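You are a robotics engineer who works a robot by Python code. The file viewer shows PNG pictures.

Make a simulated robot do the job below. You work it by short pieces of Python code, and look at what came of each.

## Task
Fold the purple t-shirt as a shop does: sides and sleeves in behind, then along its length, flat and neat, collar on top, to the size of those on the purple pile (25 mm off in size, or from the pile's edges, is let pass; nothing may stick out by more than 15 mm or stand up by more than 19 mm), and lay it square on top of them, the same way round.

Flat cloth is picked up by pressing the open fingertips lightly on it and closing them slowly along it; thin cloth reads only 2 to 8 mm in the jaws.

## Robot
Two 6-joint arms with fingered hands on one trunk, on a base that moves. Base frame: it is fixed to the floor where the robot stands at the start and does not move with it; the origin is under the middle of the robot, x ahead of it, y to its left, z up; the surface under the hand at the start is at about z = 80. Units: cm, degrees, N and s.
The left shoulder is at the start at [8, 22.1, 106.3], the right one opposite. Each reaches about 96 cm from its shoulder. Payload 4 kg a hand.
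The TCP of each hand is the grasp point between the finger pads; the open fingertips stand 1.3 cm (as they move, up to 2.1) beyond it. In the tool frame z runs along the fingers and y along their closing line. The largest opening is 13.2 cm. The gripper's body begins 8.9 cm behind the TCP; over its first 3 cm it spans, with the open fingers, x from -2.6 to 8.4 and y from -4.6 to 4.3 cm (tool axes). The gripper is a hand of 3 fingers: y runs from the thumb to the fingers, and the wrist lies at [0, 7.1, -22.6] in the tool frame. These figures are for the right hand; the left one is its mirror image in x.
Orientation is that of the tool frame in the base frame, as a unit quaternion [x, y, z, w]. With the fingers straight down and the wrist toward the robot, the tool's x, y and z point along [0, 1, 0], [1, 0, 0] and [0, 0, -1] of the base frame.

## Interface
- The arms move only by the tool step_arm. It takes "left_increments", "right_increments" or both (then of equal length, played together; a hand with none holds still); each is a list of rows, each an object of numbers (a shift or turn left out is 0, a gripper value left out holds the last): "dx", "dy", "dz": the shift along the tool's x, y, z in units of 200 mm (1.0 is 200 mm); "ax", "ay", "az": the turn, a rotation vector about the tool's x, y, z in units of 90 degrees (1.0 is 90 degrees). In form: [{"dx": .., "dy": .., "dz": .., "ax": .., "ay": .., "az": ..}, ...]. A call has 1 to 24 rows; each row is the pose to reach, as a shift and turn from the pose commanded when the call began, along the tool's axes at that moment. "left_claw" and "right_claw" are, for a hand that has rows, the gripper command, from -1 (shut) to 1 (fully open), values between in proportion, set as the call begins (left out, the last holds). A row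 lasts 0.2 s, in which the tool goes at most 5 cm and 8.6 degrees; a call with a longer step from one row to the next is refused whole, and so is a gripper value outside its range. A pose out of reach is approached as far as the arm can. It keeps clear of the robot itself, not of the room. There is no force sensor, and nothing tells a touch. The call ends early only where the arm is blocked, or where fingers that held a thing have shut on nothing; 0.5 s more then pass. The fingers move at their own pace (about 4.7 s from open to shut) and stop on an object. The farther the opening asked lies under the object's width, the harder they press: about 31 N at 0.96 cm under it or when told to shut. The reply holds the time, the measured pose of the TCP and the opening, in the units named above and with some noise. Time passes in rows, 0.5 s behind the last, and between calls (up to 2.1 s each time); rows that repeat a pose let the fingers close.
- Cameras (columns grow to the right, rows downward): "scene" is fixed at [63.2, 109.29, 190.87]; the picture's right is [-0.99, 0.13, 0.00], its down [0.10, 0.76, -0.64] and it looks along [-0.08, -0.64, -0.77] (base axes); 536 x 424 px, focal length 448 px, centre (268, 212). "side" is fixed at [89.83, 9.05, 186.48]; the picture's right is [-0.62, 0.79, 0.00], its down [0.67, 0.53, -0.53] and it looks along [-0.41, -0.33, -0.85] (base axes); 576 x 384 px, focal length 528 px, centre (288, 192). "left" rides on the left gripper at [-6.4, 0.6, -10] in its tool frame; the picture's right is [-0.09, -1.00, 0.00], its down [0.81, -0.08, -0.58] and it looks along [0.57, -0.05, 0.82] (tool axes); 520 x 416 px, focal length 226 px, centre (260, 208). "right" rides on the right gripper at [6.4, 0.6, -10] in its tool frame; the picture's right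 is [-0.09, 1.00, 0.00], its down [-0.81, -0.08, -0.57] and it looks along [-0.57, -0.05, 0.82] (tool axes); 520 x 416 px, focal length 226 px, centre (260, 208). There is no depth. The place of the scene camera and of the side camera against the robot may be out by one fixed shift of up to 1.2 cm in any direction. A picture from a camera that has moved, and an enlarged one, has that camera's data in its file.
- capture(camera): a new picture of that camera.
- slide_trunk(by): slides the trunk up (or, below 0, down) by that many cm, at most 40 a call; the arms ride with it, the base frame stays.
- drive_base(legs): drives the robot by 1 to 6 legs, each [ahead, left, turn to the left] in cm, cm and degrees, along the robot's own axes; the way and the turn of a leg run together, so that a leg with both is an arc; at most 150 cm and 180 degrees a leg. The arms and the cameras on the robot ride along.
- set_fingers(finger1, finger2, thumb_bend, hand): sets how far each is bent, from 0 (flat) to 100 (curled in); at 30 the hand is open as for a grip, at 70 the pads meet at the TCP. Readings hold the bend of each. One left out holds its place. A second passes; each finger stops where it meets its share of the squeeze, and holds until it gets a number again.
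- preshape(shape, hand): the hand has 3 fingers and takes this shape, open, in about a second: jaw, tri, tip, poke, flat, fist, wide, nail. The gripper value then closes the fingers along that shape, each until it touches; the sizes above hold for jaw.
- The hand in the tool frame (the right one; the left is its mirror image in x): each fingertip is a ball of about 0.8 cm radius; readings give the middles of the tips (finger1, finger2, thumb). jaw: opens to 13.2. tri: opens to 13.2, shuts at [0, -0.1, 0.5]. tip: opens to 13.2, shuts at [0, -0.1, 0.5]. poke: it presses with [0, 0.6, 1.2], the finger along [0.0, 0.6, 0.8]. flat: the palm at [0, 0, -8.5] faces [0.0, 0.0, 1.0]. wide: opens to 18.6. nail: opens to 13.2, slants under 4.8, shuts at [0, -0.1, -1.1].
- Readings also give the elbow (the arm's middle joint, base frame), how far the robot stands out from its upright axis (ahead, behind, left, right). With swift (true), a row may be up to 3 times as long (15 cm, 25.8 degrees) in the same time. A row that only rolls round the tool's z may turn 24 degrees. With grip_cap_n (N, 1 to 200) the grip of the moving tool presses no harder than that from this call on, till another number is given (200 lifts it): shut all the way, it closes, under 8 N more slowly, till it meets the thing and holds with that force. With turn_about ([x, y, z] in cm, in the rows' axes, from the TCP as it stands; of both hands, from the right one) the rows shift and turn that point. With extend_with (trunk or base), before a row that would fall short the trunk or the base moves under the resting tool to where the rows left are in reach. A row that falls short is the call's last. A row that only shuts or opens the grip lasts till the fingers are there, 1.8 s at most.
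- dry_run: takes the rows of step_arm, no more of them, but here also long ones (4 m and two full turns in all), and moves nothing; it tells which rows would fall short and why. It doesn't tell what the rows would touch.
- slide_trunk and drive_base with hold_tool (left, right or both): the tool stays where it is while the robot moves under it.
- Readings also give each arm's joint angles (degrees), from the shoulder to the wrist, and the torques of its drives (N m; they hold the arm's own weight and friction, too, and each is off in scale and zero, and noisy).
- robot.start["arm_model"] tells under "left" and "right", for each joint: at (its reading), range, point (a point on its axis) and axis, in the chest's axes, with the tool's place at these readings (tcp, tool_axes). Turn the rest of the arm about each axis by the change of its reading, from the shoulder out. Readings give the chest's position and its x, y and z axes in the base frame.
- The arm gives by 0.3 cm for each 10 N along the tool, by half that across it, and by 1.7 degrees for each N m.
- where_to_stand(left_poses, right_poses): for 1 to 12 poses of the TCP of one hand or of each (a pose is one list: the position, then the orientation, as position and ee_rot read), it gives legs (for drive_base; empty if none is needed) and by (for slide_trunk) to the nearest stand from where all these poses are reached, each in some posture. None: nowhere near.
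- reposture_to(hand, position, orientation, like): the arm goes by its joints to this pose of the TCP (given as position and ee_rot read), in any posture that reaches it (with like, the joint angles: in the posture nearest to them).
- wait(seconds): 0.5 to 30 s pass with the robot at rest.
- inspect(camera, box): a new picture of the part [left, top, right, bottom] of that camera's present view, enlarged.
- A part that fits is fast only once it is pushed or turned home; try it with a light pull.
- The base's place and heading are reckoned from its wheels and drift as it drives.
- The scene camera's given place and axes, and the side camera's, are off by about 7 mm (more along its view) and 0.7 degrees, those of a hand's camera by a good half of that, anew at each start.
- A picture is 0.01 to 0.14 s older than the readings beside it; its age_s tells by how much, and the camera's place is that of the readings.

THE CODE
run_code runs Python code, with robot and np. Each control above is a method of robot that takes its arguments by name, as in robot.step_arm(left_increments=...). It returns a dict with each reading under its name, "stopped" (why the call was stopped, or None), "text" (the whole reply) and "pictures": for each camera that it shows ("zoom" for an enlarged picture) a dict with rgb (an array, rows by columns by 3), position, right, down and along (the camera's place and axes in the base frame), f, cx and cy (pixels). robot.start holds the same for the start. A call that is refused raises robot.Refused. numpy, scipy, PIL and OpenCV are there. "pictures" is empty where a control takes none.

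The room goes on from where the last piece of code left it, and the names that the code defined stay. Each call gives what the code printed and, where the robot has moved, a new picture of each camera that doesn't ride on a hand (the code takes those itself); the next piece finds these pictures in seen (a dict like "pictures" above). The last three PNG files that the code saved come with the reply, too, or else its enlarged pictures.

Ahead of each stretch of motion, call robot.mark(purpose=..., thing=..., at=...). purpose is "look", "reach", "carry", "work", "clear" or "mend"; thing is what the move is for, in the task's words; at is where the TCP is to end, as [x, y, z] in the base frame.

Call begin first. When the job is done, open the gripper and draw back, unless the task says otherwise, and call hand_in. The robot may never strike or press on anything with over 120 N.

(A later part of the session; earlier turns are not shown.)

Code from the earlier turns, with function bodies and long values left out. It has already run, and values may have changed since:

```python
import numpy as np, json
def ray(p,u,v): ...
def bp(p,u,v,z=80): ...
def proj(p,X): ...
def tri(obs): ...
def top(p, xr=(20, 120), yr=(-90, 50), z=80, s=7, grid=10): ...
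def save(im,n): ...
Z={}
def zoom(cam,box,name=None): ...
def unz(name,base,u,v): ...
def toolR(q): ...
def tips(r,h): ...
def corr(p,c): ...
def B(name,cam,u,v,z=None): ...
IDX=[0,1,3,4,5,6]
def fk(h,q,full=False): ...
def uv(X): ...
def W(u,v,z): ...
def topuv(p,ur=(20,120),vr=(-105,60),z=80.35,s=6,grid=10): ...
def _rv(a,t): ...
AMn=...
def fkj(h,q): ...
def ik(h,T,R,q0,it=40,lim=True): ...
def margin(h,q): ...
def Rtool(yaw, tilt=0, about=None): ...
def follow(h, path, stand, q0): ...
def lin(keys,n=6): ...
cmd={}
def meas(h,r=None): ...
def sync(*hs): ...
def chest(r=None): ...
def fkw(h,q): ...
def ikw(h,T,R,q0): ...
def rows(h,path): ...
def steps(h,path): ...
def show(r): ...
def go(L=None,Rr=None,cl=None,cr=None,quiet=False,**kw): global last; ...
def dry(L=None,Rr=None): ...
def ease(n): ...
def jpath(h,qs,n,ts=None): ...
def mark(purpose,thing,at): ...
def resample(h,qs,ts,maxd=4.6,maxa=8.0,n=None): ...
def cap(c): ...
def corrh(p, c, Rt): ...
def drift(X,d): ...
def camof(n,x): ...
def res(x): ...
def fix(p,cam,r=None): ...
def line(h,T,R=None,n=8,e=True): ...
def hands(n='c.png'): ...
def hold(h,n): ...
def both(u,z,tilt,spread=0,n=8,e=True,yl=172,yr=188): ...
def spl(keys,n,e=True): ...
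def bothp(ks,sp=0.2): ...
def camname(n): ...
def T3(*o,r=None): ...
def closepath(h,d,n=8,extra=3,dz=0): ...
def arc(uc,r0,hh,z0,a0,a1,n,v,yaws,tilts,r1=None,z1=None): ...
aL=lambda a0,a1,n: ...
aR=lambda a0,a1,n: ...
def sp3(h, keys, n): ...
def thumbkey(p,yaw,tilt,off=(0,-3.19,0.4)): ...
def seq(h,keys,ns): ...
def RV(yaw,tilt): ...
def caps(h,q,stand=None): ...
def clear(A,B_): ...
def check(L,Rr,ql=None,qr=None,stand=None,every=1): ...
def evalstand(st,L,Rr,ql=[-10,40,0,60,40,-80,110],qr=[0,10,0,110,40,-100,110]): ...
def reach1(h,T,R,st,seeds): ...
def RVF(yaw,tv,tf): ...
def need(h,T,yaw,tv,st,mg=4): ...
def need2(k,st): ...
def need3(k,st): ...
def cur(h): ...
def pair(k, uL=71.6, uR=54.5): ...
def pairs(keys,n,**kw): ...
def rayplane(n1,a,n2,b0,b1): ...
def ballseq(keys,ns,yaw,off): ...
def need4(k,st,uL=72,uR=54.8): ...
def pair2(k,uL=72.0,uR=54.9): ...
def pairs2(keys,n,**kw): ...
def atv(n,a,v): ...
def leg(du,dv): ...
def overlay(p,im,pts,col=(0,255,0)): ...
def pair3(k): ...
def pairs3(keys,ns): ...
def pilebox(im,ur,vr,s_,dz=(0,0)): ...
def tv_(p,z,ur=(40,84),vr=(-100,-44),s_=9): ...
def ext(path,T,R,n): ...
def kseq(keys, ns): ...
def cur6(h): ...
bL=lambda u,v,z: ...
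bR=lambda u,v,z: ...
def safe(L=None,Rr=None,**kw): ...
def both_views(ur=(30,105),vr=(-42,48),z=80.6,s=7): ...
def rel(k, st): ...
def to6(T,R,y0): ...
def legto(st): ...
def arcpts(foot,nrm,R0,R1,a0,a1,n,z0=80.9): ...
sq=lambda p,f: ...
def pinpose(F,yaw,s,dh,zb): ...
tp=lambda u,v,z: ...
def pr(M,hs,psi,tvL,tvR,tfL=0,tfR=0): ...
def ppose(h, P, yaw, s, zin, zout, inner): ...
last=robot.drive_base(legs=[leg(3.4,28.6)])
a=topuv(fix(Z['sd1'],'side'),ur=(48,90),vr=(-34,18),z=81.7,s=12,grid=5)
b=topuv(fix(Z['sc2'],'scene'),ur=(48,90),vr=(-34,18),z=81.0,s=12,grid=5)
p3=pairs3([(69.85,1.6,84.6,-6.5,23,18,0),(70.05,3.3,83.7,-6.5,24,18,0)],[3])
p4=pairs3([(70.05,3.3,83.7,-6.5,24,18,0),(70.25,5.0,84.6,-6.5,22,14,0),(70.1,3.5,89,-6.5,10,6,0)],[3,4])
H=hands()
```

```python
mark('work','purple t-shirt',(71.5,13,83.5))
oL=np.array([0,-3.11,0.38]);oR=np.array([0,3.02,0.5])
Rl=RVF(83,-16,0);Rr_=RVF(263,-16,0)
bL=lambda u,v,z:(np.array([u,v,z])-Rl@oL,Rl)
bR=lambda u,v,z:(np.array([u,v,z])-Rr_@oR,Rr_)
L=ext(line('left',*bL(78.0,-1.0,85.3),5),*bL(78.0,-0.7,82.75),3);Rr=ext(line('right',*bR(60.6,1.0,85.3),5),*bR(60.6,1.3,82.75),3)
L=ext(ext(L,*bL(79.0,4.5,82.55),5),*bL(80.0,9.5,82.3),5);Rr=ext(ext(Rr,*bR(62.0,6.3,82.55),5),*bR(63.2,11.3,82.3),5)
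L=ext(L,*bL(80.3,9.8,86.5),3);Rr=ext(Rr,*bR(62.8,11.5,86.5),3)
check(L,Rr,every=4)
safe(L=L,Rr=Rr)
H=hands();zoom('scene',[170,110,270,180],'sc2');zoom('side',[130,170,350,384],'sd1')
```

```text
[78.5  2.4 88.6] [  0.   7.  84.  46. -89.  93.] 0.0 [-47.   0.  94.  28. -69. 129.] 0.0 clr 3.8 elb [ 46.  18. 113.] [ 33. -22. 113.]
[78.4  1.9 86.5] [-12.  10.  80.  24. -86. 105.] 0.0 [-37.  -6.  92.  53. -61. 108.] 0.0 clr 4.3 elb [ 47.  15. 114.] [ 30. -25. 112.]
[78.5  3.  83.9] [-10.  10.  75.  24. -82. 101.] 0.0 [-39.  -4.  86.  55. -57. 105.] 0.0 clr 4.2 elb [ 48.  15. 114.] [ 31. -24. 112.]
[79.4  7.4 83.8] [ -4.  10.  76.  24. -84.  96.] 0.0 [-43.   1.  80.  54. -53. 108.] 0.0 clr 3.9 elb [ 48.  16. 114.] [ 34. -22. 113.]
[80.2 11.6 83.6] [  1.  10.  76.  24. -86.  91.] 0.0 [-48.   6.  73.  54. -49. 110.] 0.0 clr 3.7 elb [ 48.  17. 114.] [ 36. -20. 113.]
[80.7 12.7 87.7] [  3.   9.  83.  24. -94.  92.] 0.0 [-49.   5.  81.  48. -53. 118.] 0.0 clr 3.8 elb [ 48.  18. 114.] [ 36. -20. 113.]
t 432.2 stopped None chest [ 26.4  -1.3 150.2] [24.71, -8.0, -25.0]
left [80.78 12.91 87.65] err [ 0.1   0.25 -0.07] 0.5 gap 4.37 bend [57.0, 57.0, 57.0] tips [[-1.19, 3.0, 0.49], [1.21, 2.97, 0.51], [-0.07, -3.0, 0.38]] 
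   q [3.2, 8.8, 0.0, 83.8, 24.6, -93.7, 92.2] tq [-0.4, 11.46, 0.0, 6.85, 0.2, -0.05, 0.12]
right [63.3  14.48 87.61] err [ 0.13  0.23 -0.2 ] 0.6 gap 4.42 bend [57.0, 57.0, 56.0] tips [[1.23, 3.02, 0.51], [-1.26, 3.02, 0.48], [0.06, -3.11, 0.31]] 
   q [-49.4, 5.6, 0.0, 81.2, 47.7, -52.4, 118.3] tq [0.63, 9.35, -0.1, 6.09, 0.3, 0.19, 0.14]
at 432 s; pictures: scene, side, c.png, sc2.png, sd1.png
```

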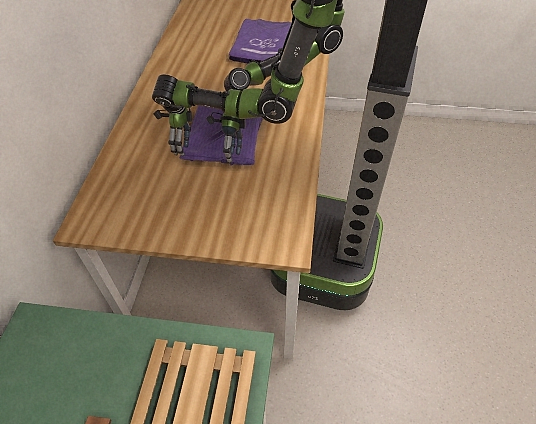

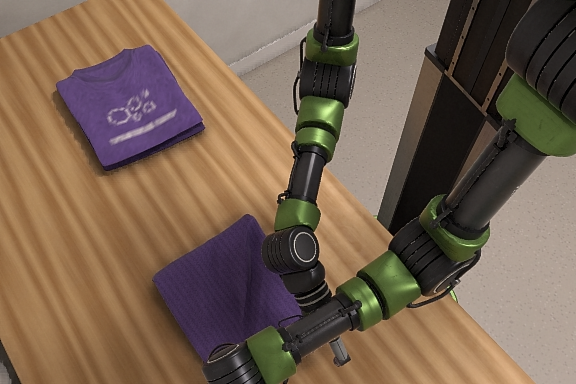

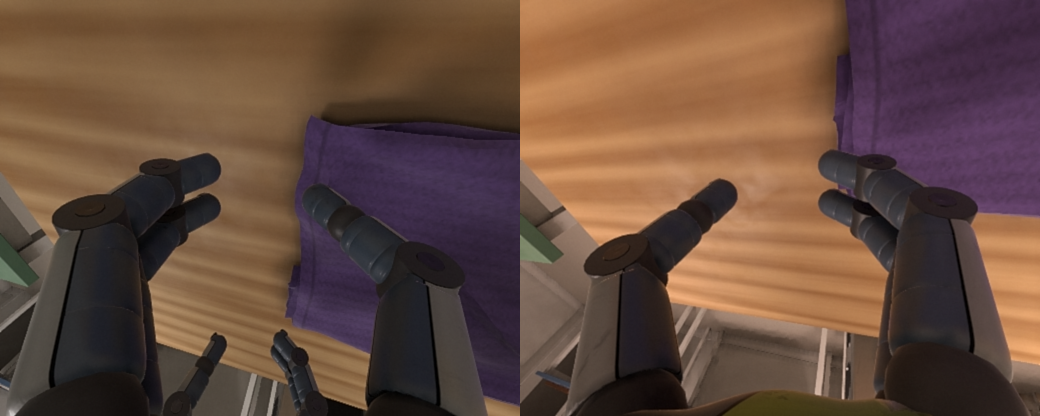

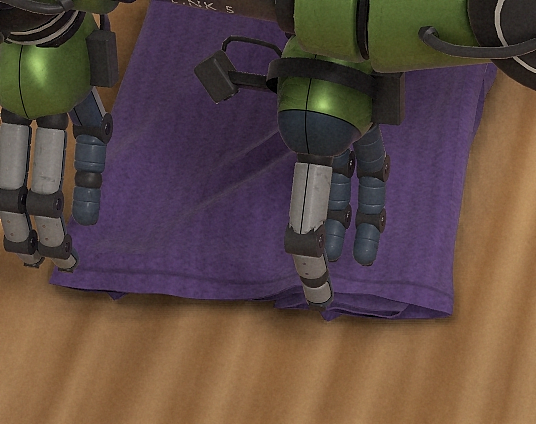

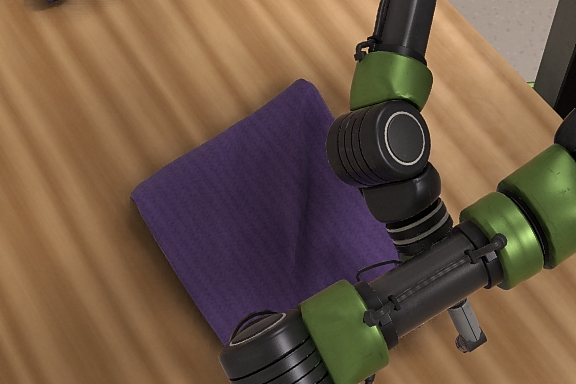

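```python
zoom('scene',[170,80,290,175],'sc2')
a=topuv(fix(Z['sd1'],'side'),ur=(48,90),vr=(-34,18),z=81.9,s=12,grid=5);b=topuv(fix(Z['sc2'],'scene'),ur=(48,90),vr=(-34,18),z=81.4,s=12,grid=5);save(np.hstack([a,b]),'t.png')
zoom('scene',[175,145,262,172],'sc3');zoom('left',[260,90,520,340],'l1');
```

```text
at 432 s; pictures: t.png, sc3.png, l1.png
```

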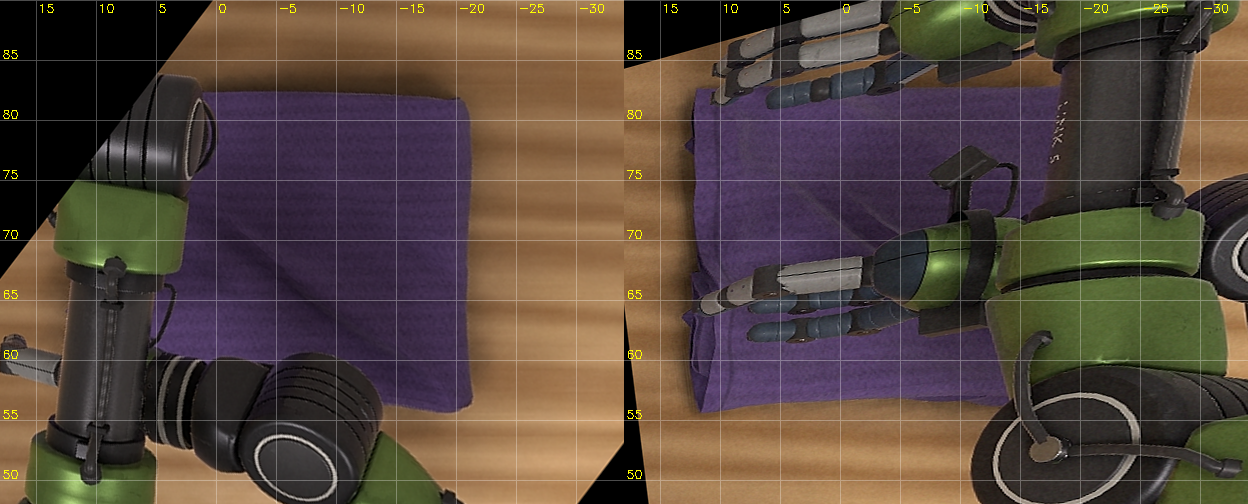

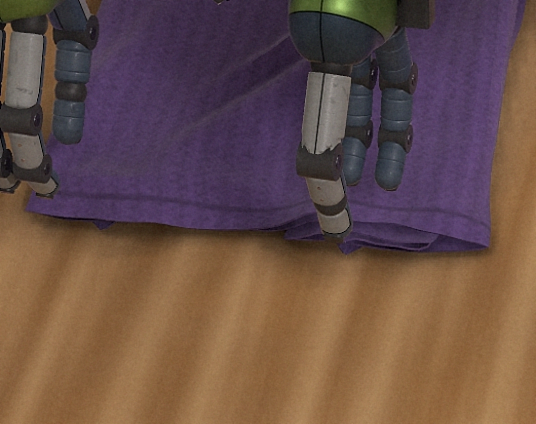

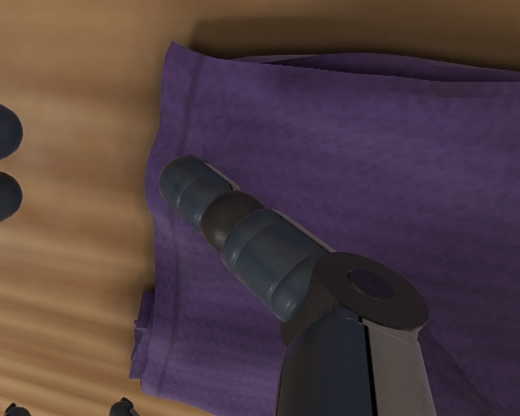

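```python
mark('reach','purple t-shirt',(80,5,82.2))
RL=RVF(89,2,0);RR=RVF(269,2,0)
L=line('left',(80.0,5.0,86.8),RL,5);Rr=line('right',(61.4,5.3,86.8),RR,5)
check(L,Rr,every=4)
safe(L=L,Rr=Rr,cl=0.02,cr=0.02)
H=hands();zoom('scene',[175,140,262,172],'sc3');zoom('side',[130,170,350,384],'sd1')
```

```text
[80.6 11.5 87.6] [  3.   9.  83.  27. -92.  93.] 0.0 [-49.   5.  83.  45. -55. 119.] 0.0 clr 4.0 elb [ 47.  18. 114.] [ 35. -20. 113.]
[80.   5.  86.8] [  2.   7.  82.  42. -84.  95.] 0.0 [-47.   1.  90.  31. -69. 122.] 0.0 clr 5.0 elb [ 46.  18. 113.] [ 34. -22. 113.]
t 434.0 stopped None chest [ 26.4  -1.3 150.2] [24.71, -8.0, -25.0]
left [80.08  5.2  86.79] err [ 0.08  0.2  -0.01] 0.1 gap 6.71 bend [50.0, 50.0, 50.0] tips [[-1.27, 4.14, 0.5], [1.14, 4.21, 0.5], [-0.04, -4.28, 0.35]] 
   q [2.2, 7.1, 0.0, 82.2, 41.8, -84.8, 94.6] tq [0.31, 12.33, 0.21, 6.01, 0.6, 0.17, 0.05]
right [61.49  5.49 86.71] err [ 0.09  0.19 -0.09] 0.2 gap 6.68 bend [50.0, 50.0, 49.0] tips [[1.16, 4.12, 0.49], [-1.2, 4.09, 0.55], [0.04, -4.33, 0.41]] 
   q [-47.6, 1.4, 0.0, 89.5, 31.1, -68.0, 122.6] tq [0.69, 7.47, -0.29, 5.52, 0.2, 0.1, 0.18]
at 434 s; pictures: scene, side, c.png, sc3.png, sd1.png
```

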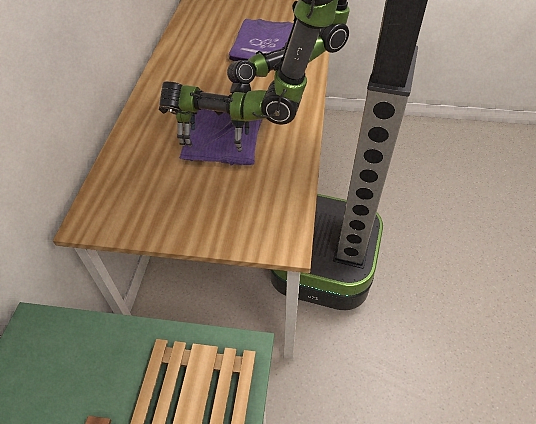

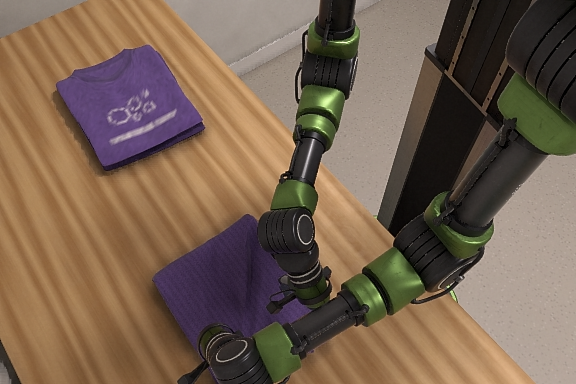

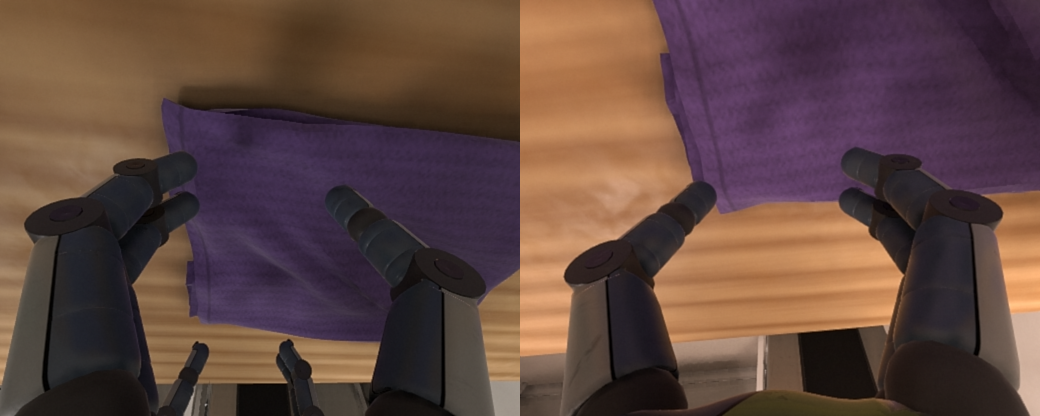

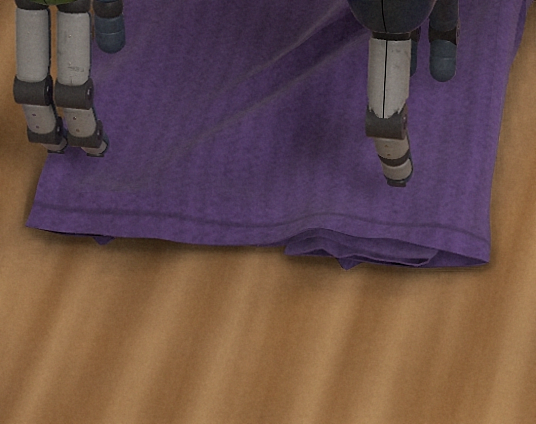

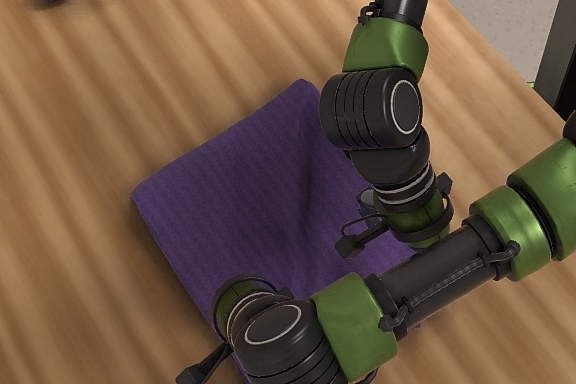

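```python
show(last)
print(cur6('left'),cur6('right'),chest())
```

```text
t 434.0 stopped None chest [ 26.4  -1.3 150.2] [24.71, -8.0, -25.0]
left [80.08  5.2  86.79] err [ 0.08  0.2  -0.01] 0.1 gap 6.71 bend [50.0, 50.0, 50.0] tips [[-1.27, 4.14, 0.5], [1.14, 4.21, 0.5], [-0.04, -4.28, 0.35]] 
   q [2.2, 7.1, 0.0, 82.2, 41.8, -84.8, 94.6] tq [0.31, 12.33, 0.21, 6.01, 0.6, 0.17, 0.05]
right [61.49  5.49 86.71] err [ 0.09  0.19 -0.09] 0.2 gap 6.68 bend [50.0, 50.0, 49.0] tips [[1.16, 4.12, 0.49], [-1.2, 4.09, 0.55], [0.04, -4.33, 0.41]] 
   q [-47.6, 1.4, 0.0, 89.5, 31.1, -68.0, 122.6] tq [0.69, 7.47, -0.29, 5.52, 0.2, 0.1, 0.18]
(np.float64(80.0), np.float64(5.0), np.float64(86.8), np.float64(88.99999993816536), np.float64(1.9999999639885135), np.float64(-1.0634907283831641e-05)) (np.float64(61.4), np.float64(5.3), np.float64(86.8), np.float64(268.9999999381137), np.float64(2.000000017326444), np.float64(-1.0636671670561502e-05)) (array([ 26.40521093,  -1.34344182, 150.16      ]), array([[ 0.98412335,  0.17737682,  0.00188856],
       [-0.17737682,  0.98412335,  0.00028869],
       [-0.0018    , -0.0006    ,  1.        ]]))
at 434 s; pictures: none, as the robot has not moved
```

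```python
H=hands()
both_views(ur=(45,95),vr=(-30,25),z=81.5,s=10)
```

```text
at 434 s; pictures: sc2.png, sd1.png, t.png
```

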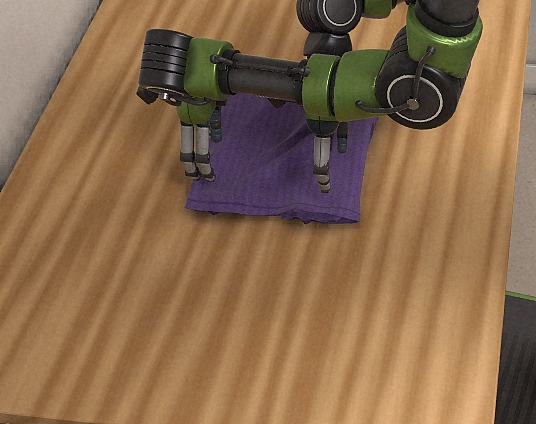

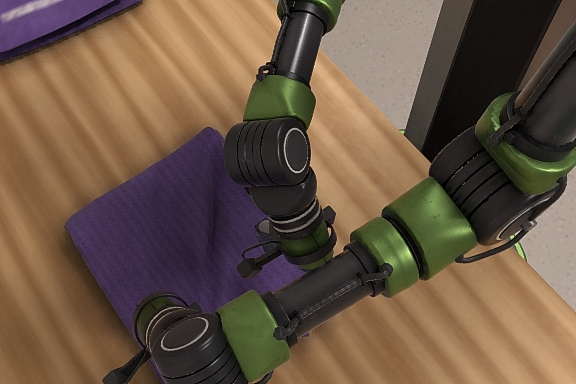

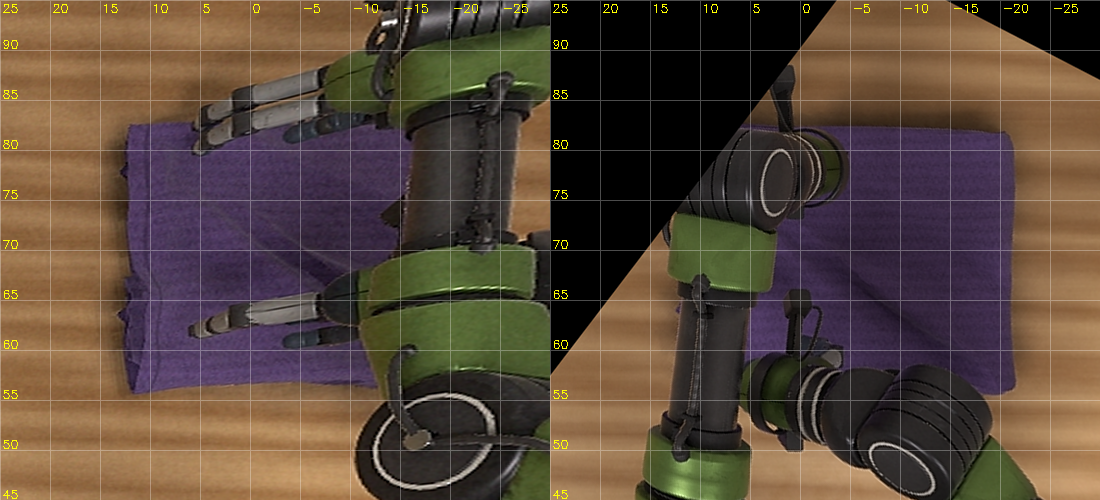

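```python
H=hands()
zoom('scene',[165,135,275,190],'sc3')
p=zoom('scene',[215,0,325,87],'sc4')
```

```text
at 434 s; pictures: c.png, sc3.png, sc4.png
```

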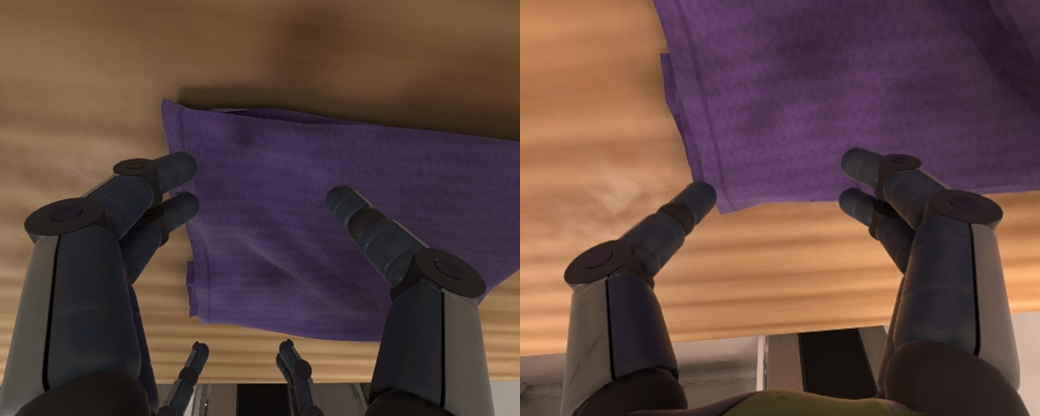

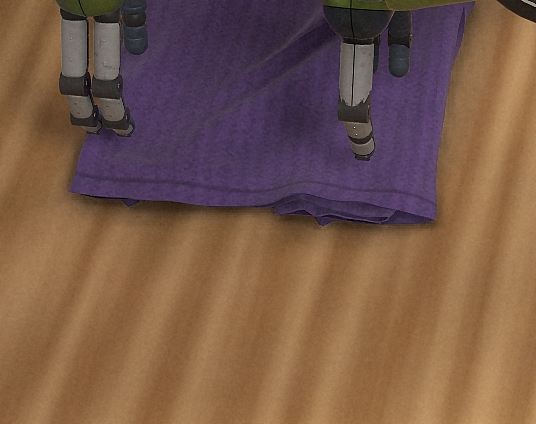

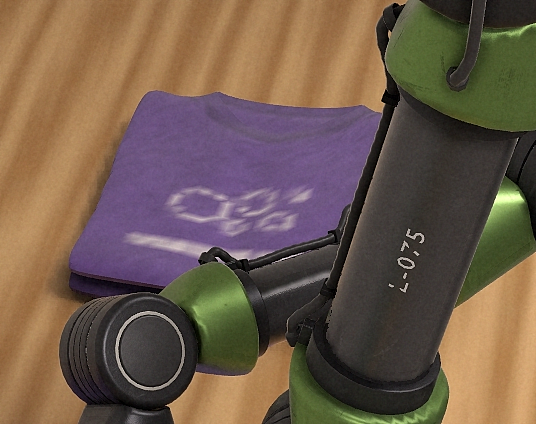

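```python
PL=(79.9,0.7);PR=(61.5,1.0)
tl=ppose('left',PL,89,8.4,81.85,81.6,'t');tr=ppose('right',PR,269,8.4,81.72,81.47,'f')
print(tl[0],tr[0])
mark('reach','purple t-shirt, both shoulders',tl[0])
r=safe(L=line('left',tl[0],tl[1],4),Rr=line('right',tr[0],tr[1],4))
H=hands()
zoom('scene',[165,135,275,190],'sc3')
```

```text
[79.97428556  4.95581691 82.17404336] [61.57272818  5.16659465 82.04664912]
t 435.3 stopped None chest [ 26.3  -1.4 150.2] [24.71, -8.0, -25.0]
left [80.1   5.16 82.23] err [0.13 0.2  0.06] 0.2 gap 6.73 bend [50.0, 50.0, 50.0] tips [[-1.27, 4.14, 0.5], [1.14, 4.21, 0.5], [-0.04, -4.28, 0.35]] 
   q [1.7, 8.5, 0.0, 72.7, 41.7, -78.4, 89.5] tq [-0.09, 10.68, -0.19, 5.25, 0.21, 0.16, 0.0]
right [61.62  5.32 82.11] err [0.04 0.15 0.06] 0.4 gap 6.68 bend [50.0, 50.0, 49.0] tips [[1.2, 4.24, 0.53], [-1.23, 4.16, 0.55], [0.04, -4.33, 0.41]] 
   q [-47.6, 2.9, 0.0, 80.1, 32.5, -61.5, 118.1] tq [1.07, 7.04, 0.29, 3.98, 0.16, 0.29, 0.03]
at 435 s; pictures: scene, side, c.png, sc3.png
```

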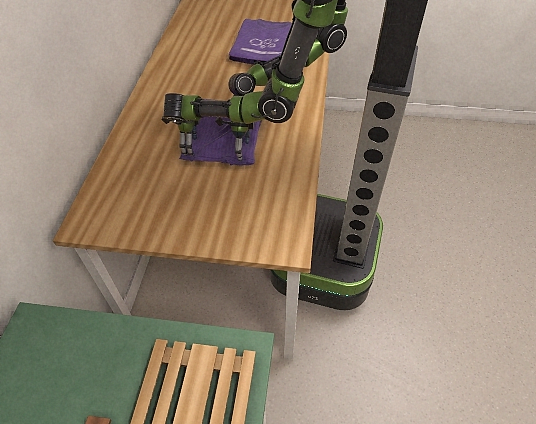

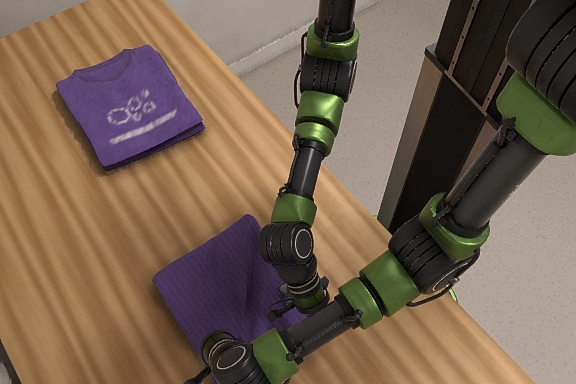

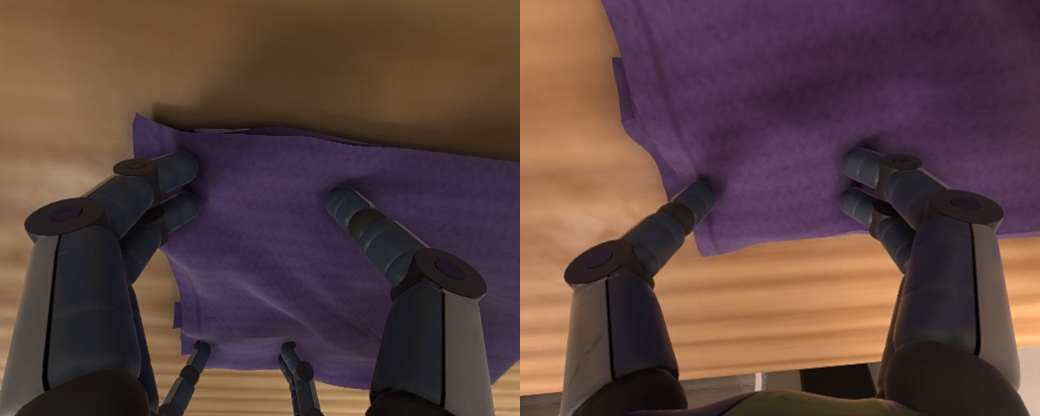

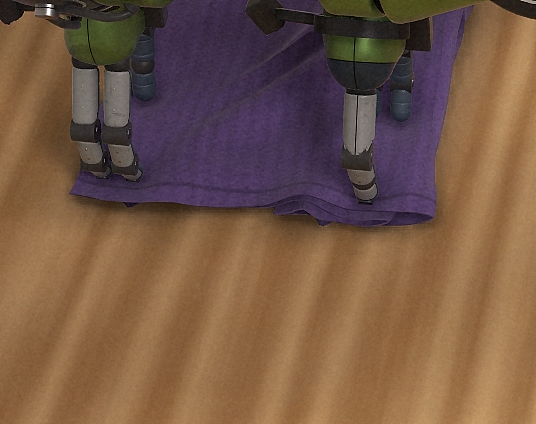

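```python
ZL=(81.55,81.3);ZR=(81.42,81.17)
tl=ppose('left',PL,89,8.4,*ZL,'t');tr=ppose('right',PR,269,8.4,*ZR,'f')
r=safe(L=line('left',tl[0],tl[1],1),Rr=line('right',tr[0],tr[1],1))
H=hands()
```

```text
t 436.2 stopped None chest [ 26.2  -1.4 150.2] [24.71, -8.0, -25.0]
left [80.12  5.11 82.1 ] err [0.14 0.15 0.23] 0.3 gap 6.73 bend [50.0, 49.0, 50.0] tips [[-1.27, 4.14, 0.5], [1.14, 4.21, 0.5], [-0.04, -4.28, 0.35]] 
   q [1.7, 8.8, 0.0, 72.1, 41.7, -78.0, 89.4] tq [-0.17, 10.28, 0.19, 4.67, 0.02, 0.23, -0.12]
right [61.64  5.4  82.01] err [0.07 0.23 0.26] 0.4 gap 6.71 bend [49.0, 49.0, 50.0] tips [[1.2, 4.24, 0.53], [-1.28, 4.25, 0.51], [0.02, -4.2, 0.45]] 
   q [-47.5, 3.1, 0.0, 79.7, 32.8, -61.2, 117.9] tq [0.41, 6.23, 0.32, 2.32, -0.25, 0.22, -0.04]
at 437 s; pictures: scene, side, c.png
```

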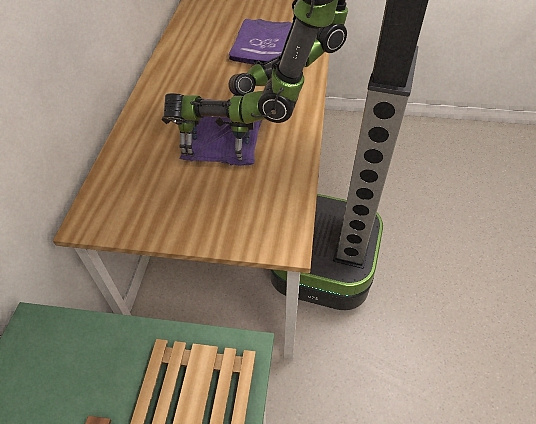

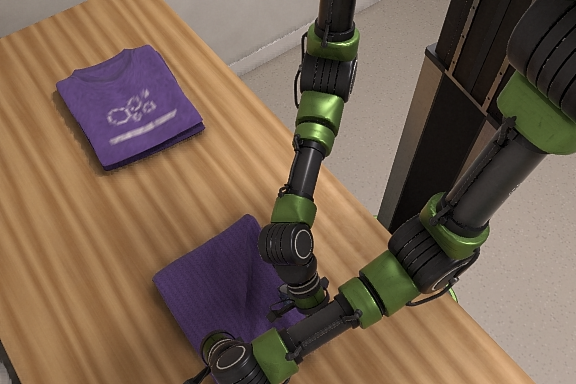

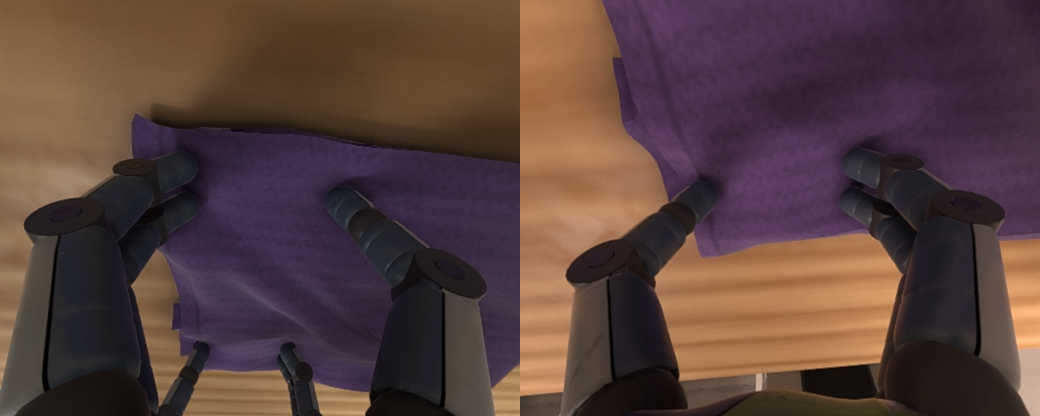

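```python
mark('work','purple t-shirt, pinch both shoulders',(79.9,2.5,82))
ss=[max(3.2,8.4-0.52*(i+1)) for i in range(16)]
Lp=[ppose('left',PL,89,s,*ZL,'t') for s in ss];Rp=[ppose('right',PR,269,s,*ZR,'f') for s in ss]
r=safe(L=Lp,Rr=Rp,cl=-1,cr=-1)
H=hands()
zoom('scene',[165,125,275,180],'sc3')
```

```text
t 440.7 stopped None chest [ 26.3  -1.4 150.2] [24.71, -8.01, -25.0]
left [80.11  2.53 82.04] err [0.18 0.16 0.17] 0.2 gap 2.18 bend [67.0, 67.0, 65.0] tips [[-1.2, 1.48, 0.44], [1.13, 1.48, 0.35], [0.01, -0.98, -0.08]] 
   q [-0.9, 9.6, 0.0, 70.7, 43.4, -76.1, 90.7] tq [0.35, 10.06, -0.49, 4.55, 0.16, 0.24, 0.03]
right [61.77  2.82 82.02] err [0.24 0.22 0.27] 0.2 gap 1.87 bend [72.0, 72.0, 59.0] tips [[1.2, 0.26, 0.24], [-1.16, 0.36, 0.25], [0.0, -2.32, 0.19]] 
   q [-46.1, 2.1, 0.0, 81.5, 29.4, -64.6, 118.5] tq [-1.08, 5.38, 0.24, 2.33, 0.29, -0.12, 0.33]
at 442 s; pictures: scene, side, c.png, sc3.png
```

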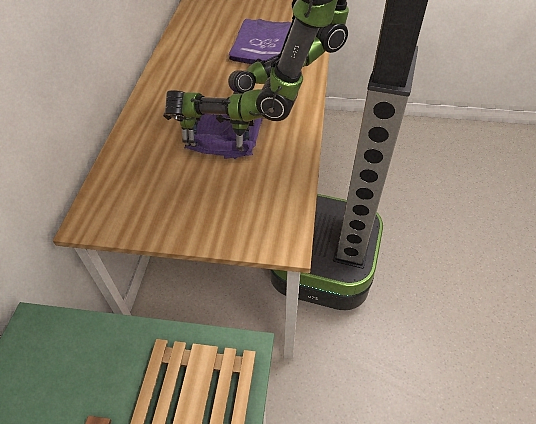

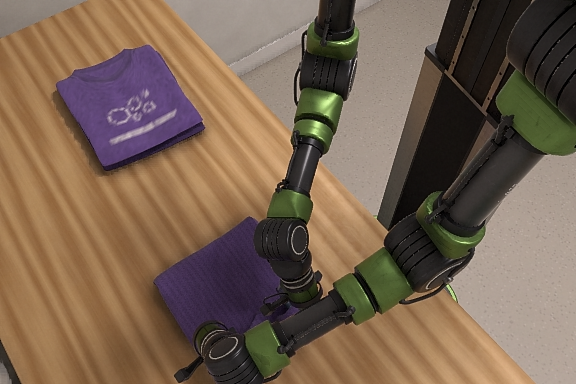

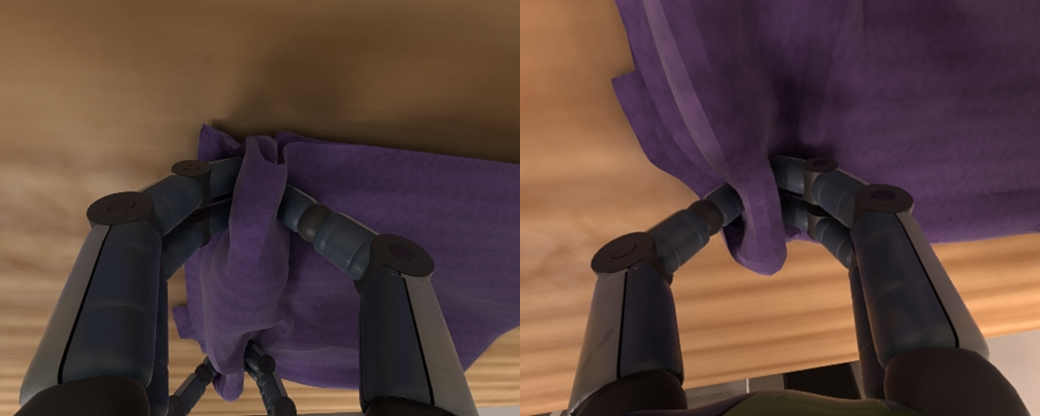

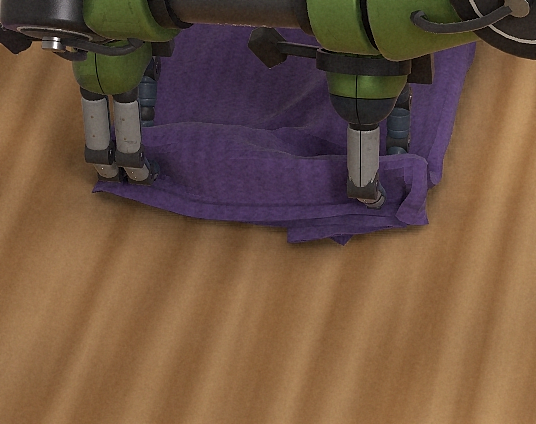

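```python
mark('carry','purple t-shirt to the pile',(79.9,2.4,88))
TL,RL=cmd['left'];TR,RR=cmd['right']
print(cur6('left'),cur6('right'))
Lp=[(TL+np.array([0,0,z]),RL) for z in (0.6,1.6,3,4.5,6)];Rp=[(TR+np.array([0,0,z]),RR) for z in (0.6,1.6,3,4.5,6)]
r=safe(L=Lp,Rr=Rp)
H=hands()
zoom('scene',[165,115,275,180],'sc3')
```

```text
(np.float64(79.92909204909701), np.float64(2.3666823765275558), np.float64(81.87221655521061), np.float64(88.99889977721303), np.float64(2.686314684791124), np.float64(-0.046924190540936765)) (np.float64(61.52784336617051), np.float64(2.595145379579695), np.float64(81.74746902901778), np.float64(268.9939655841978), np.float64(6.27832813306028), np.float64(-0.11002942805211391))
t 443.3 stopped None chest [ 26.4  -1.4 150.2] [24.71, -8.0, -25.0]
left [79.98  2.61 87.86] err [ 0.05  0.24 -0.01] 0.2 gap 2.13 bend [67.0, 67.0, 65.0] tips [[-1.2, 1.48, 0.44], [1.13, 1.48, 0.35], [0.01, -0.98, -0.08]] 
   q [-0.9, 7.4, 0.0, 83.4, 42.1, -83.9, 97.9] tq [0.06, 13.02, 0.04, 7.46, 0.5, 0.16, 0.05]
right [61.6   2.79 87.67] err [ 0.07  0.2  -0.08] 0.1 gap 1.77 bend [73.0, 72.0, 58.0] tips [[1.26, 0.24, 0.45], [-1.22, 0.39, 0.26], [0.0, -2.32, 0.19]] 
   q [-46.3, 0.7, 0.0, 92.7, 27.3, -73.3, 123.9] tq [0.34, 8.31, 0.36, 5.92, 0.34, -0.05, 0.25]
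at 444 s; pictures: scene, side, c.png, sc3.png
```

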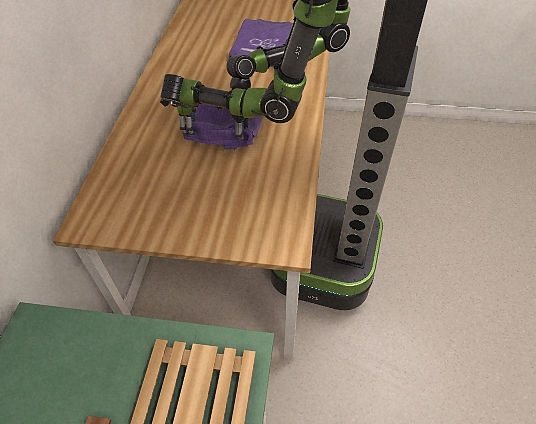

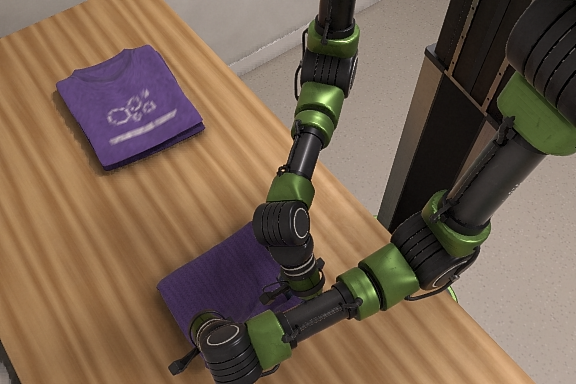

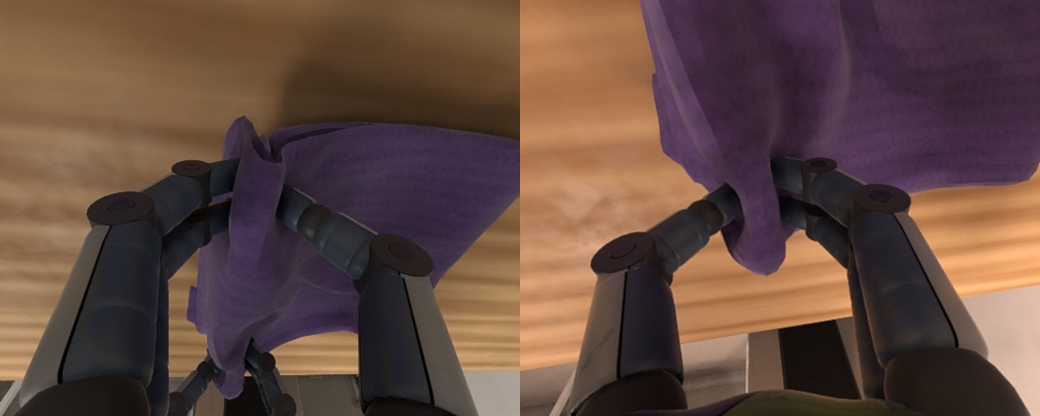

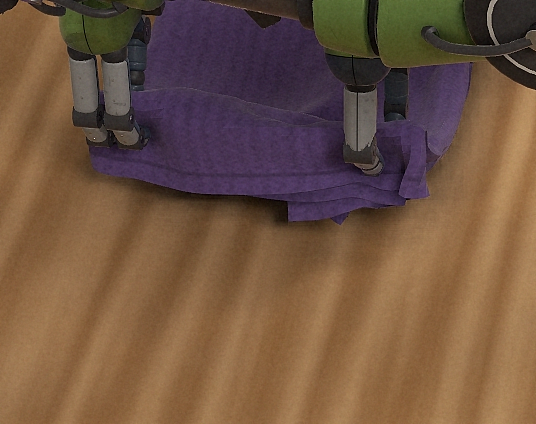

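```python
print(IDX)
for h in('left','right'):
    print(h,[j['range'] for j in robot.start['arm_model'][h]['joints']] if 'joints' in robot.start['arm_model'][h] else robot.start['arm_model'][h].keys())
print(cur6('left'),cur6('right'))
```

```text
[0, 1, 3, 4, 5, 6]
left dict_keys(['at', 'range', 'point', 'axis', 'slides', 'tcp', 'tool_axes'])
right dict_keys(['at', 'range', 'point', 'axis', 'slides', 'tcp', 'tool_axes'])
(np.float64(79.92909204909701), np.float64(2.3666823765275558), np.float64(87.87221655521061), np.float64(88.99889977721303), np.float64(2.686314684791124), np.float64(-0.046924190540936765)) (np.float64(61.52784336617051), np.float64(2.595145379579695), np.float64(87.74746902901778), np.float64(268.9939655841978), np.float64(6.27832813306028), np.float64(-0.11002942805211391))
at 444 s; pictures: none, as the robot has not moved
```

```python
print(AMn['left']['rng'][IDX].T, AMn['right']['rng'][IDX].T)
HS=9.2
def marg(h,q):
    rg=AMn[h]['rng'];return np.min(np.minimum(q-rg[:,0],rg[:,1]-q)[IDX])
def evalpath(P,st):
    ql=last['left_joint angles'];qr=last['right_joint angles']
    # settle at first pose
    a=follow('left',[P['L'][0]]*2+P['L'],st,ql);b=follow('right',[P['Rr'][0]]*2+P['Rr'],st,qr)
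    e=max(max(x[1] for x in a[1:]),max(x[1] for x in b[1:]))
    m=min(min(marg('left',x[0]) for x in a[1:]),min(marg('right',x[0]) for x in b[1:]))
    c=min(clear(caps('left',x[0],st),caps('right',y[0],st)) for x,y in zip(a[1::2],b[1::2]))
    return round(e,2),round(m,1),round(c,1)
P=pairs3([(63.3,-50,111,-5,3,6,0),(63.3,-51,107,-5,0,3,0),(62.4,-62,96,-5,-18,-17,0),(61.5,-73.5,86.5,-5,-35,-35,0)],[1,3,3])
import itertools,time
t0=time.time();res=[]
for u0,v0,zc,hd in itertools.product((16,20,24),(-54,-58,-62,-66),(152,158.5),(-20,-10,0)):
    res.append((evalpath(P,(u0,v0,zc,hd)),(u0,v0,zc,hd)))
for x in res:
    if x[0][0]<0.2: print(x)
print(time.time()-t0)
```

```text
[[-107.  -66.    2. -164. -115. -172.]
 [ 107.  124.  147.  164.  115.  172.]] [[-107.  -66.    2. -164. -115. -172.]
 [ 107.  124.  147.  164.  115.  172.]]
((np.float64(0.01), np.float64(3.7), np.float64(-1.9)), (16, -58, 152, -20))
((np.float64(0.01), np.float64(0.3), np.float64(-3.6)), (16, -62, 152, -20))
((np.float64(0.01), np.float64(0.3), np.float64(-3.9)), (16, -66, 152, -10))
((np.float64(0.01), np.float64(4.5), np.float64(-3.2)), (16, -66, 158.5, -20))
((np.float64(0.01), np.float64(6.5), np.float64(-0.0)), (20, -54, 152, -20))
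((np.float64(0.01), np.float64(2.9), np.float64(-2.0)), (20, -58, 152, -20))
((np.float64(0.01), np.float64(2.1), np.float64(-2.7)), (20, -62, 152, -10))
((np.float64(0.01), np.float64(7.1), np.float64(-1.7)), (20, -62, 158.5, -20))
((np.float64(0.01), np.float64(1.4), np.float64(-3.3)), (20, -66, 152, 0))
((np.float64(0.01), np.float64(3.3), np.float64(-3.6)), (20, -66, 158.5, -20))
((np.float64(0.15), np.float64(6.3), np.float64(-2.3)), (20, -66, 158.5, -10))
((np.float64(0.01), np.float64(6.5), np.float64(0.3)), (24, -54, 152, -20))
((np.float64(0.01), np.float64(2.7), np.float64(-1.8)), (24, -58, 152, -20))
((np.float64(0.01), np.float64(4.9), np.float64(-0.8)), (24, -58, 152, -10))
((np.float64(0.0), np.float64(11.0), np.float64(0.1)), (24, -58, 158.5, -20))
((np.float64(0.01), np.float64(1.3), np.float64(-2.8)), (24, -62, 152, -10))
((np.float64(0.01), np.float64(3.5), np.float64(-1.9)), (24, -62, 152, 0))
((np.float64(0.01), np.float64(6.8), np.float64(-1.8)), (24, -62, 158.5, -20))
((np.float64(0.01), np.float64(0.0), np.float64(-3.7)), (24, -66, 152, 0))
((np.float64(0.01), np.float64(2.6), np.float64(-3.9)), (24, -66, 158.5, -20))
((np.float64(0.01), np.float64(5.4), np.float64(-2.6)), (24, -66, 158.5, -10))
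3.109595537185669
at 444 s; pictures: none, as the robot has not moved
```

```python
print('now',clear(caps('left',np.array(last['left_joint angles'])),caps('right',np.array(last['right_joint angles']))))
P2=pairs3([(61.5,-73.5,86.5,-5,-35,-35,0),(61.2,-78,88,-5,-25,-25,0),(60.5,-88,87,-5,-15,-15,0)],[2,3])
res=[]
for u0,v0,zc,hd in itertools.product((20,23,26),(-50,-54,-58,-62),(152,155,158.5),(-35,-28,-20)):
    st=(u0,v0,zc,hd);a=evalpath(P,st)
    if a[0]<0.2: print(st,[float(x) for x in a],[float(x) for x in evalpath(P2,st)])
```

```text
now 4.338359159731848
(20, -50, 152, -35) [0.01, 6.1, 0.1] [0.99, 0.0, 5.1]
(20, -50, 152, -28) [0.01, 8.0, 0.9] [3.6, 3.7, 4.8]
(20, -50, 155, -35) [0.01, 10.0, 0.8] [3.93, 6.9, 5.0]
(20, -54, 152, -35) [0.01, 2.2, -2.1] [0.0, 8.2, 5.1]
(20, -54, 152, -28) [0.01, 4.3, -1.0] [0.38, 6.3, 5.1]
(20, -54, 152, -20) [0.01, 6.5, -0.0] [5.15, 4.0, 4.9]
(20, -54, 155, -35) [0.01, 6.0, -1.2] [0.0, 12.0, 5.1]
(20, -54, 155, -28) [0.01, 8.1, -0.2] [2.57, 10.0, 5.1]
(20, -54, 158.5, -35) [0.01, 10.5, -0.1] [2.61, 14.2, 5.1]
(20, -58, 152, -28) [0.01, 0.5, -3.0] [0.01, 9.7, 5.1]
(20, -58, 152, -20) [0.01, 2.9, -2.0] [0.23, 7.7, 5.1]
(20, -58, 155, -35) [0.01, 1.9, -3.2] [0.01, 14.7, 5.1]
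(20, -58, 155, -28) [0.01, 4.3, -2.1] [0.0, 13.2, 5.1]
(20, -58, 155, -20) [0.01, 6.6, -1.1] [2.48, 11.1, 5.1]
(20, -58, 158.5, -35) [0.01, 6.3, -2.0] [0.0, 19.3, 5.1]
(20, -58, 158.5, -28) [0.01, 8.6, -1.0] [2.23, 17.6, 5.1]
(20, -62, 155, -28) [0.01, 0.3, -4.1] [0.01, 17.0, 5.1]
(20, -62, 155, -20) [0.01, 2.8, -2.9] [0.0, 15.4, 5.1]
(20, -62, 158.5, -35) [0.01, 2.0, -4.1] [0.01, 22.4, 5.1]
(20, -62, 158.5, -28) [0.01, 4.6, -2.9] [0.0, 21.2, 5.1]
(20, -62, 158.5, -20) [0.01, 7.1, -1.7] [2.24, 19.4, 5.1]
(23, -50, 152, -35) [0.01, 6.5, 0.4] [0.01, 3.2, 5.1]
(23, -50, 152, -28) [0.01, 6.5, 1.2] [2.28, 1.2, 5.1]
(23, -50, 155, -35) [0.01, 10.6, 1.1] [1.63, 7.2, 5.1]
(23, -54, 152, -35) [0.01, 2.4, -1.9] [0.01, 5.7, 5.1]
(23, -54, 152, -28) [0.01, 4.5, -0.8] [0.0, 4.0, 5.1]
(23, -54, 152, -20) [0.01, 6.4, 0.2] [1.99, 1.7, 5.1]
(23, -54, 155, -35) [0.01, 6.4, -1.0] [0.0, 9.5, 5.1]
(23, -54, 155, -28) [0.01, 8.4, 0.0] [1.08, 0.0, 5.1]
(23, -54, 155, -20) [0.17, 7.4, 0.9] [13.03, 5.3, 5.1]
(23, -54, 158.5, -35) [0.01, 11.0, 0.1] [1.23, 0.0, 5.1]
(23, -54, 158.5, -28) [0.09, 10.1, 1.0] [3.98, 0.0, 5.1]
(23, -58, 152, -28) [0.01, 0.4, -3.0] [0.0, 7.7, 5.1]
(23, -58, 152, -20) [0.01, 2.7, -1.9] [0.0, 5.6, 5.1]
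(23, -58, 155, -35) [0.01, 1.9, -3.2] [0.0, 12.5, 5.1]
(23, -58, 155, -28) [0.01, 4.2, -2.1] [0.0, 11.1, 5.1]
(23, -58, 155, -20) [0.01, 6.4, -1.0] [0.8, 0.0, 5.1]
(23, -58, 158.5, -35) [0.01, 6.4, -2.0] [0.0, 16.9, 5.1]
(23, -58, 158.5, -28) [0.01, 8.7, -0.9] [0.47, 1.8, 5.1]
(23, -58, 158.5, -20) [0.08, 10.1, 0.0] [3.81, 0.0, 5.1]
(23, -62, 155, -28) [0.05, 0.0, -4.2] [0.01, 15.3, 5.1]
(23, -62, 155, -20) [0.01, 2.5, -3.0] [0.0, 13.7, 5.1]
(23, -62, 158.5, -35) [0.01, 1.7, -4.3] [0.0, 20.4, 5.1]
(23, -62, 158.5, -28) [0.01, 4.3, -3.0] [0.0, 19.3, 5.1]
(23, -62, 158.5, -20) [0.01, 6.8, -1.8] [0.4, 13.7, 5.1]
(26, -50, 152, -35) [0.01, 5.7, 0.9] [0.0, 0.6, 5.1]
(26, -50, 152, -28) [0.01, 4.1, 1.7] [0.91, 0.0, 5.0]
(26, -50, 152, -20) [0.01, 1.5, 2.3] [3.71, 0.0, 4.3]
(26, -50, 155, -35) [0.01, 8.2, 1.5] [0.27, 4.6, 5.1]
(26, -50, 155, -28) [0.01, 6.5, 2.3] [2.94, 2.5, 5.1]
(26, -50, 158.5, -35) [0.01, 11.7, 2.5] [3.01, 9.5, 5.1]
(26, -54, 152, -35) [0.01, 3.0, -1.6] [0.0, 3.4, 5.1]
(26, -54, 152, -28) [0.01, 5.0, -0.4] [0.0, 1.6, 5.1]
(26, -54, 152, -20) [0.01, 6.7, 0.5] [0.51, 0.0, 5.1]
(26, -54, 155, -35) [0.01, 7.1, -0.7] [0.0, 7.0, 5.1]
(26, -54, 155, -28) [0.01, 9.1, 0.4] [0.01, 5.3, 5.1]
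(26, -54, 155, -20) [0.01, 9.5, 1.2] [2.56, 2.9, 5.1]
(26, -54, 158.5, -35) [0.01, 11.8, 0.4] [0.0, 11.7, 5.1]
(26, -54, 158.5, -28) [0.01, 13.8, 1.4] [2.39, 9.8, 5.1]
(26, -58, 152, -28) [0.01, 0.6, -2.9] [0.0, 5.5, 5.1]
(26, -58, 152, -20) [0.01, 2.8, -1.7] [0.01, 3.4, 5.1]
(26, -58, 155, -35) [0.01, 2.2, -3.1] [0.0, 10.4, 5.1]
(26, -58, 155, -28) [0.01, 4.6, -1.9] [0.01, 8.9, 5.1]
(26, -58, 155, -20) [0.01, 6.7, -0.8] [0.01, 6.8, 5.1]
(26, -58, 158.5, -35) [0.01, 6.8, -1.9] [0.01, 14.7, 5.1]
(26, -58, 158.5, -28) [0.01, 9.2, -0.7] [0.0, 13.2, 5.1]
(26, -58, 158.5, -20) [0.01, 11.2, 0.2] [2.1, 11.1, 5.1]
(26, -62, 155, -28) [0.1, 0.0, -4.2] [0.0, 13.5, 5.1]
(26, -62, 155, -20) [0.01, 2.4, -3.0] [0.01, 11.8, 5.1]
(26, -62, 158.5, -35) [0.01, 1.6, -4.5] [0.0, 18.5, 5.1]
(26, -62, 158.5, -28) [0.01, 4.4, -3.1] [0.01, 17.5, 5.1]
(26, -62, 158.5, -20) [0.01, 6.8, -1.8] [0.0, 15.7, 5.1]
at 444 s; pictures: none, as the robot has not moved
```

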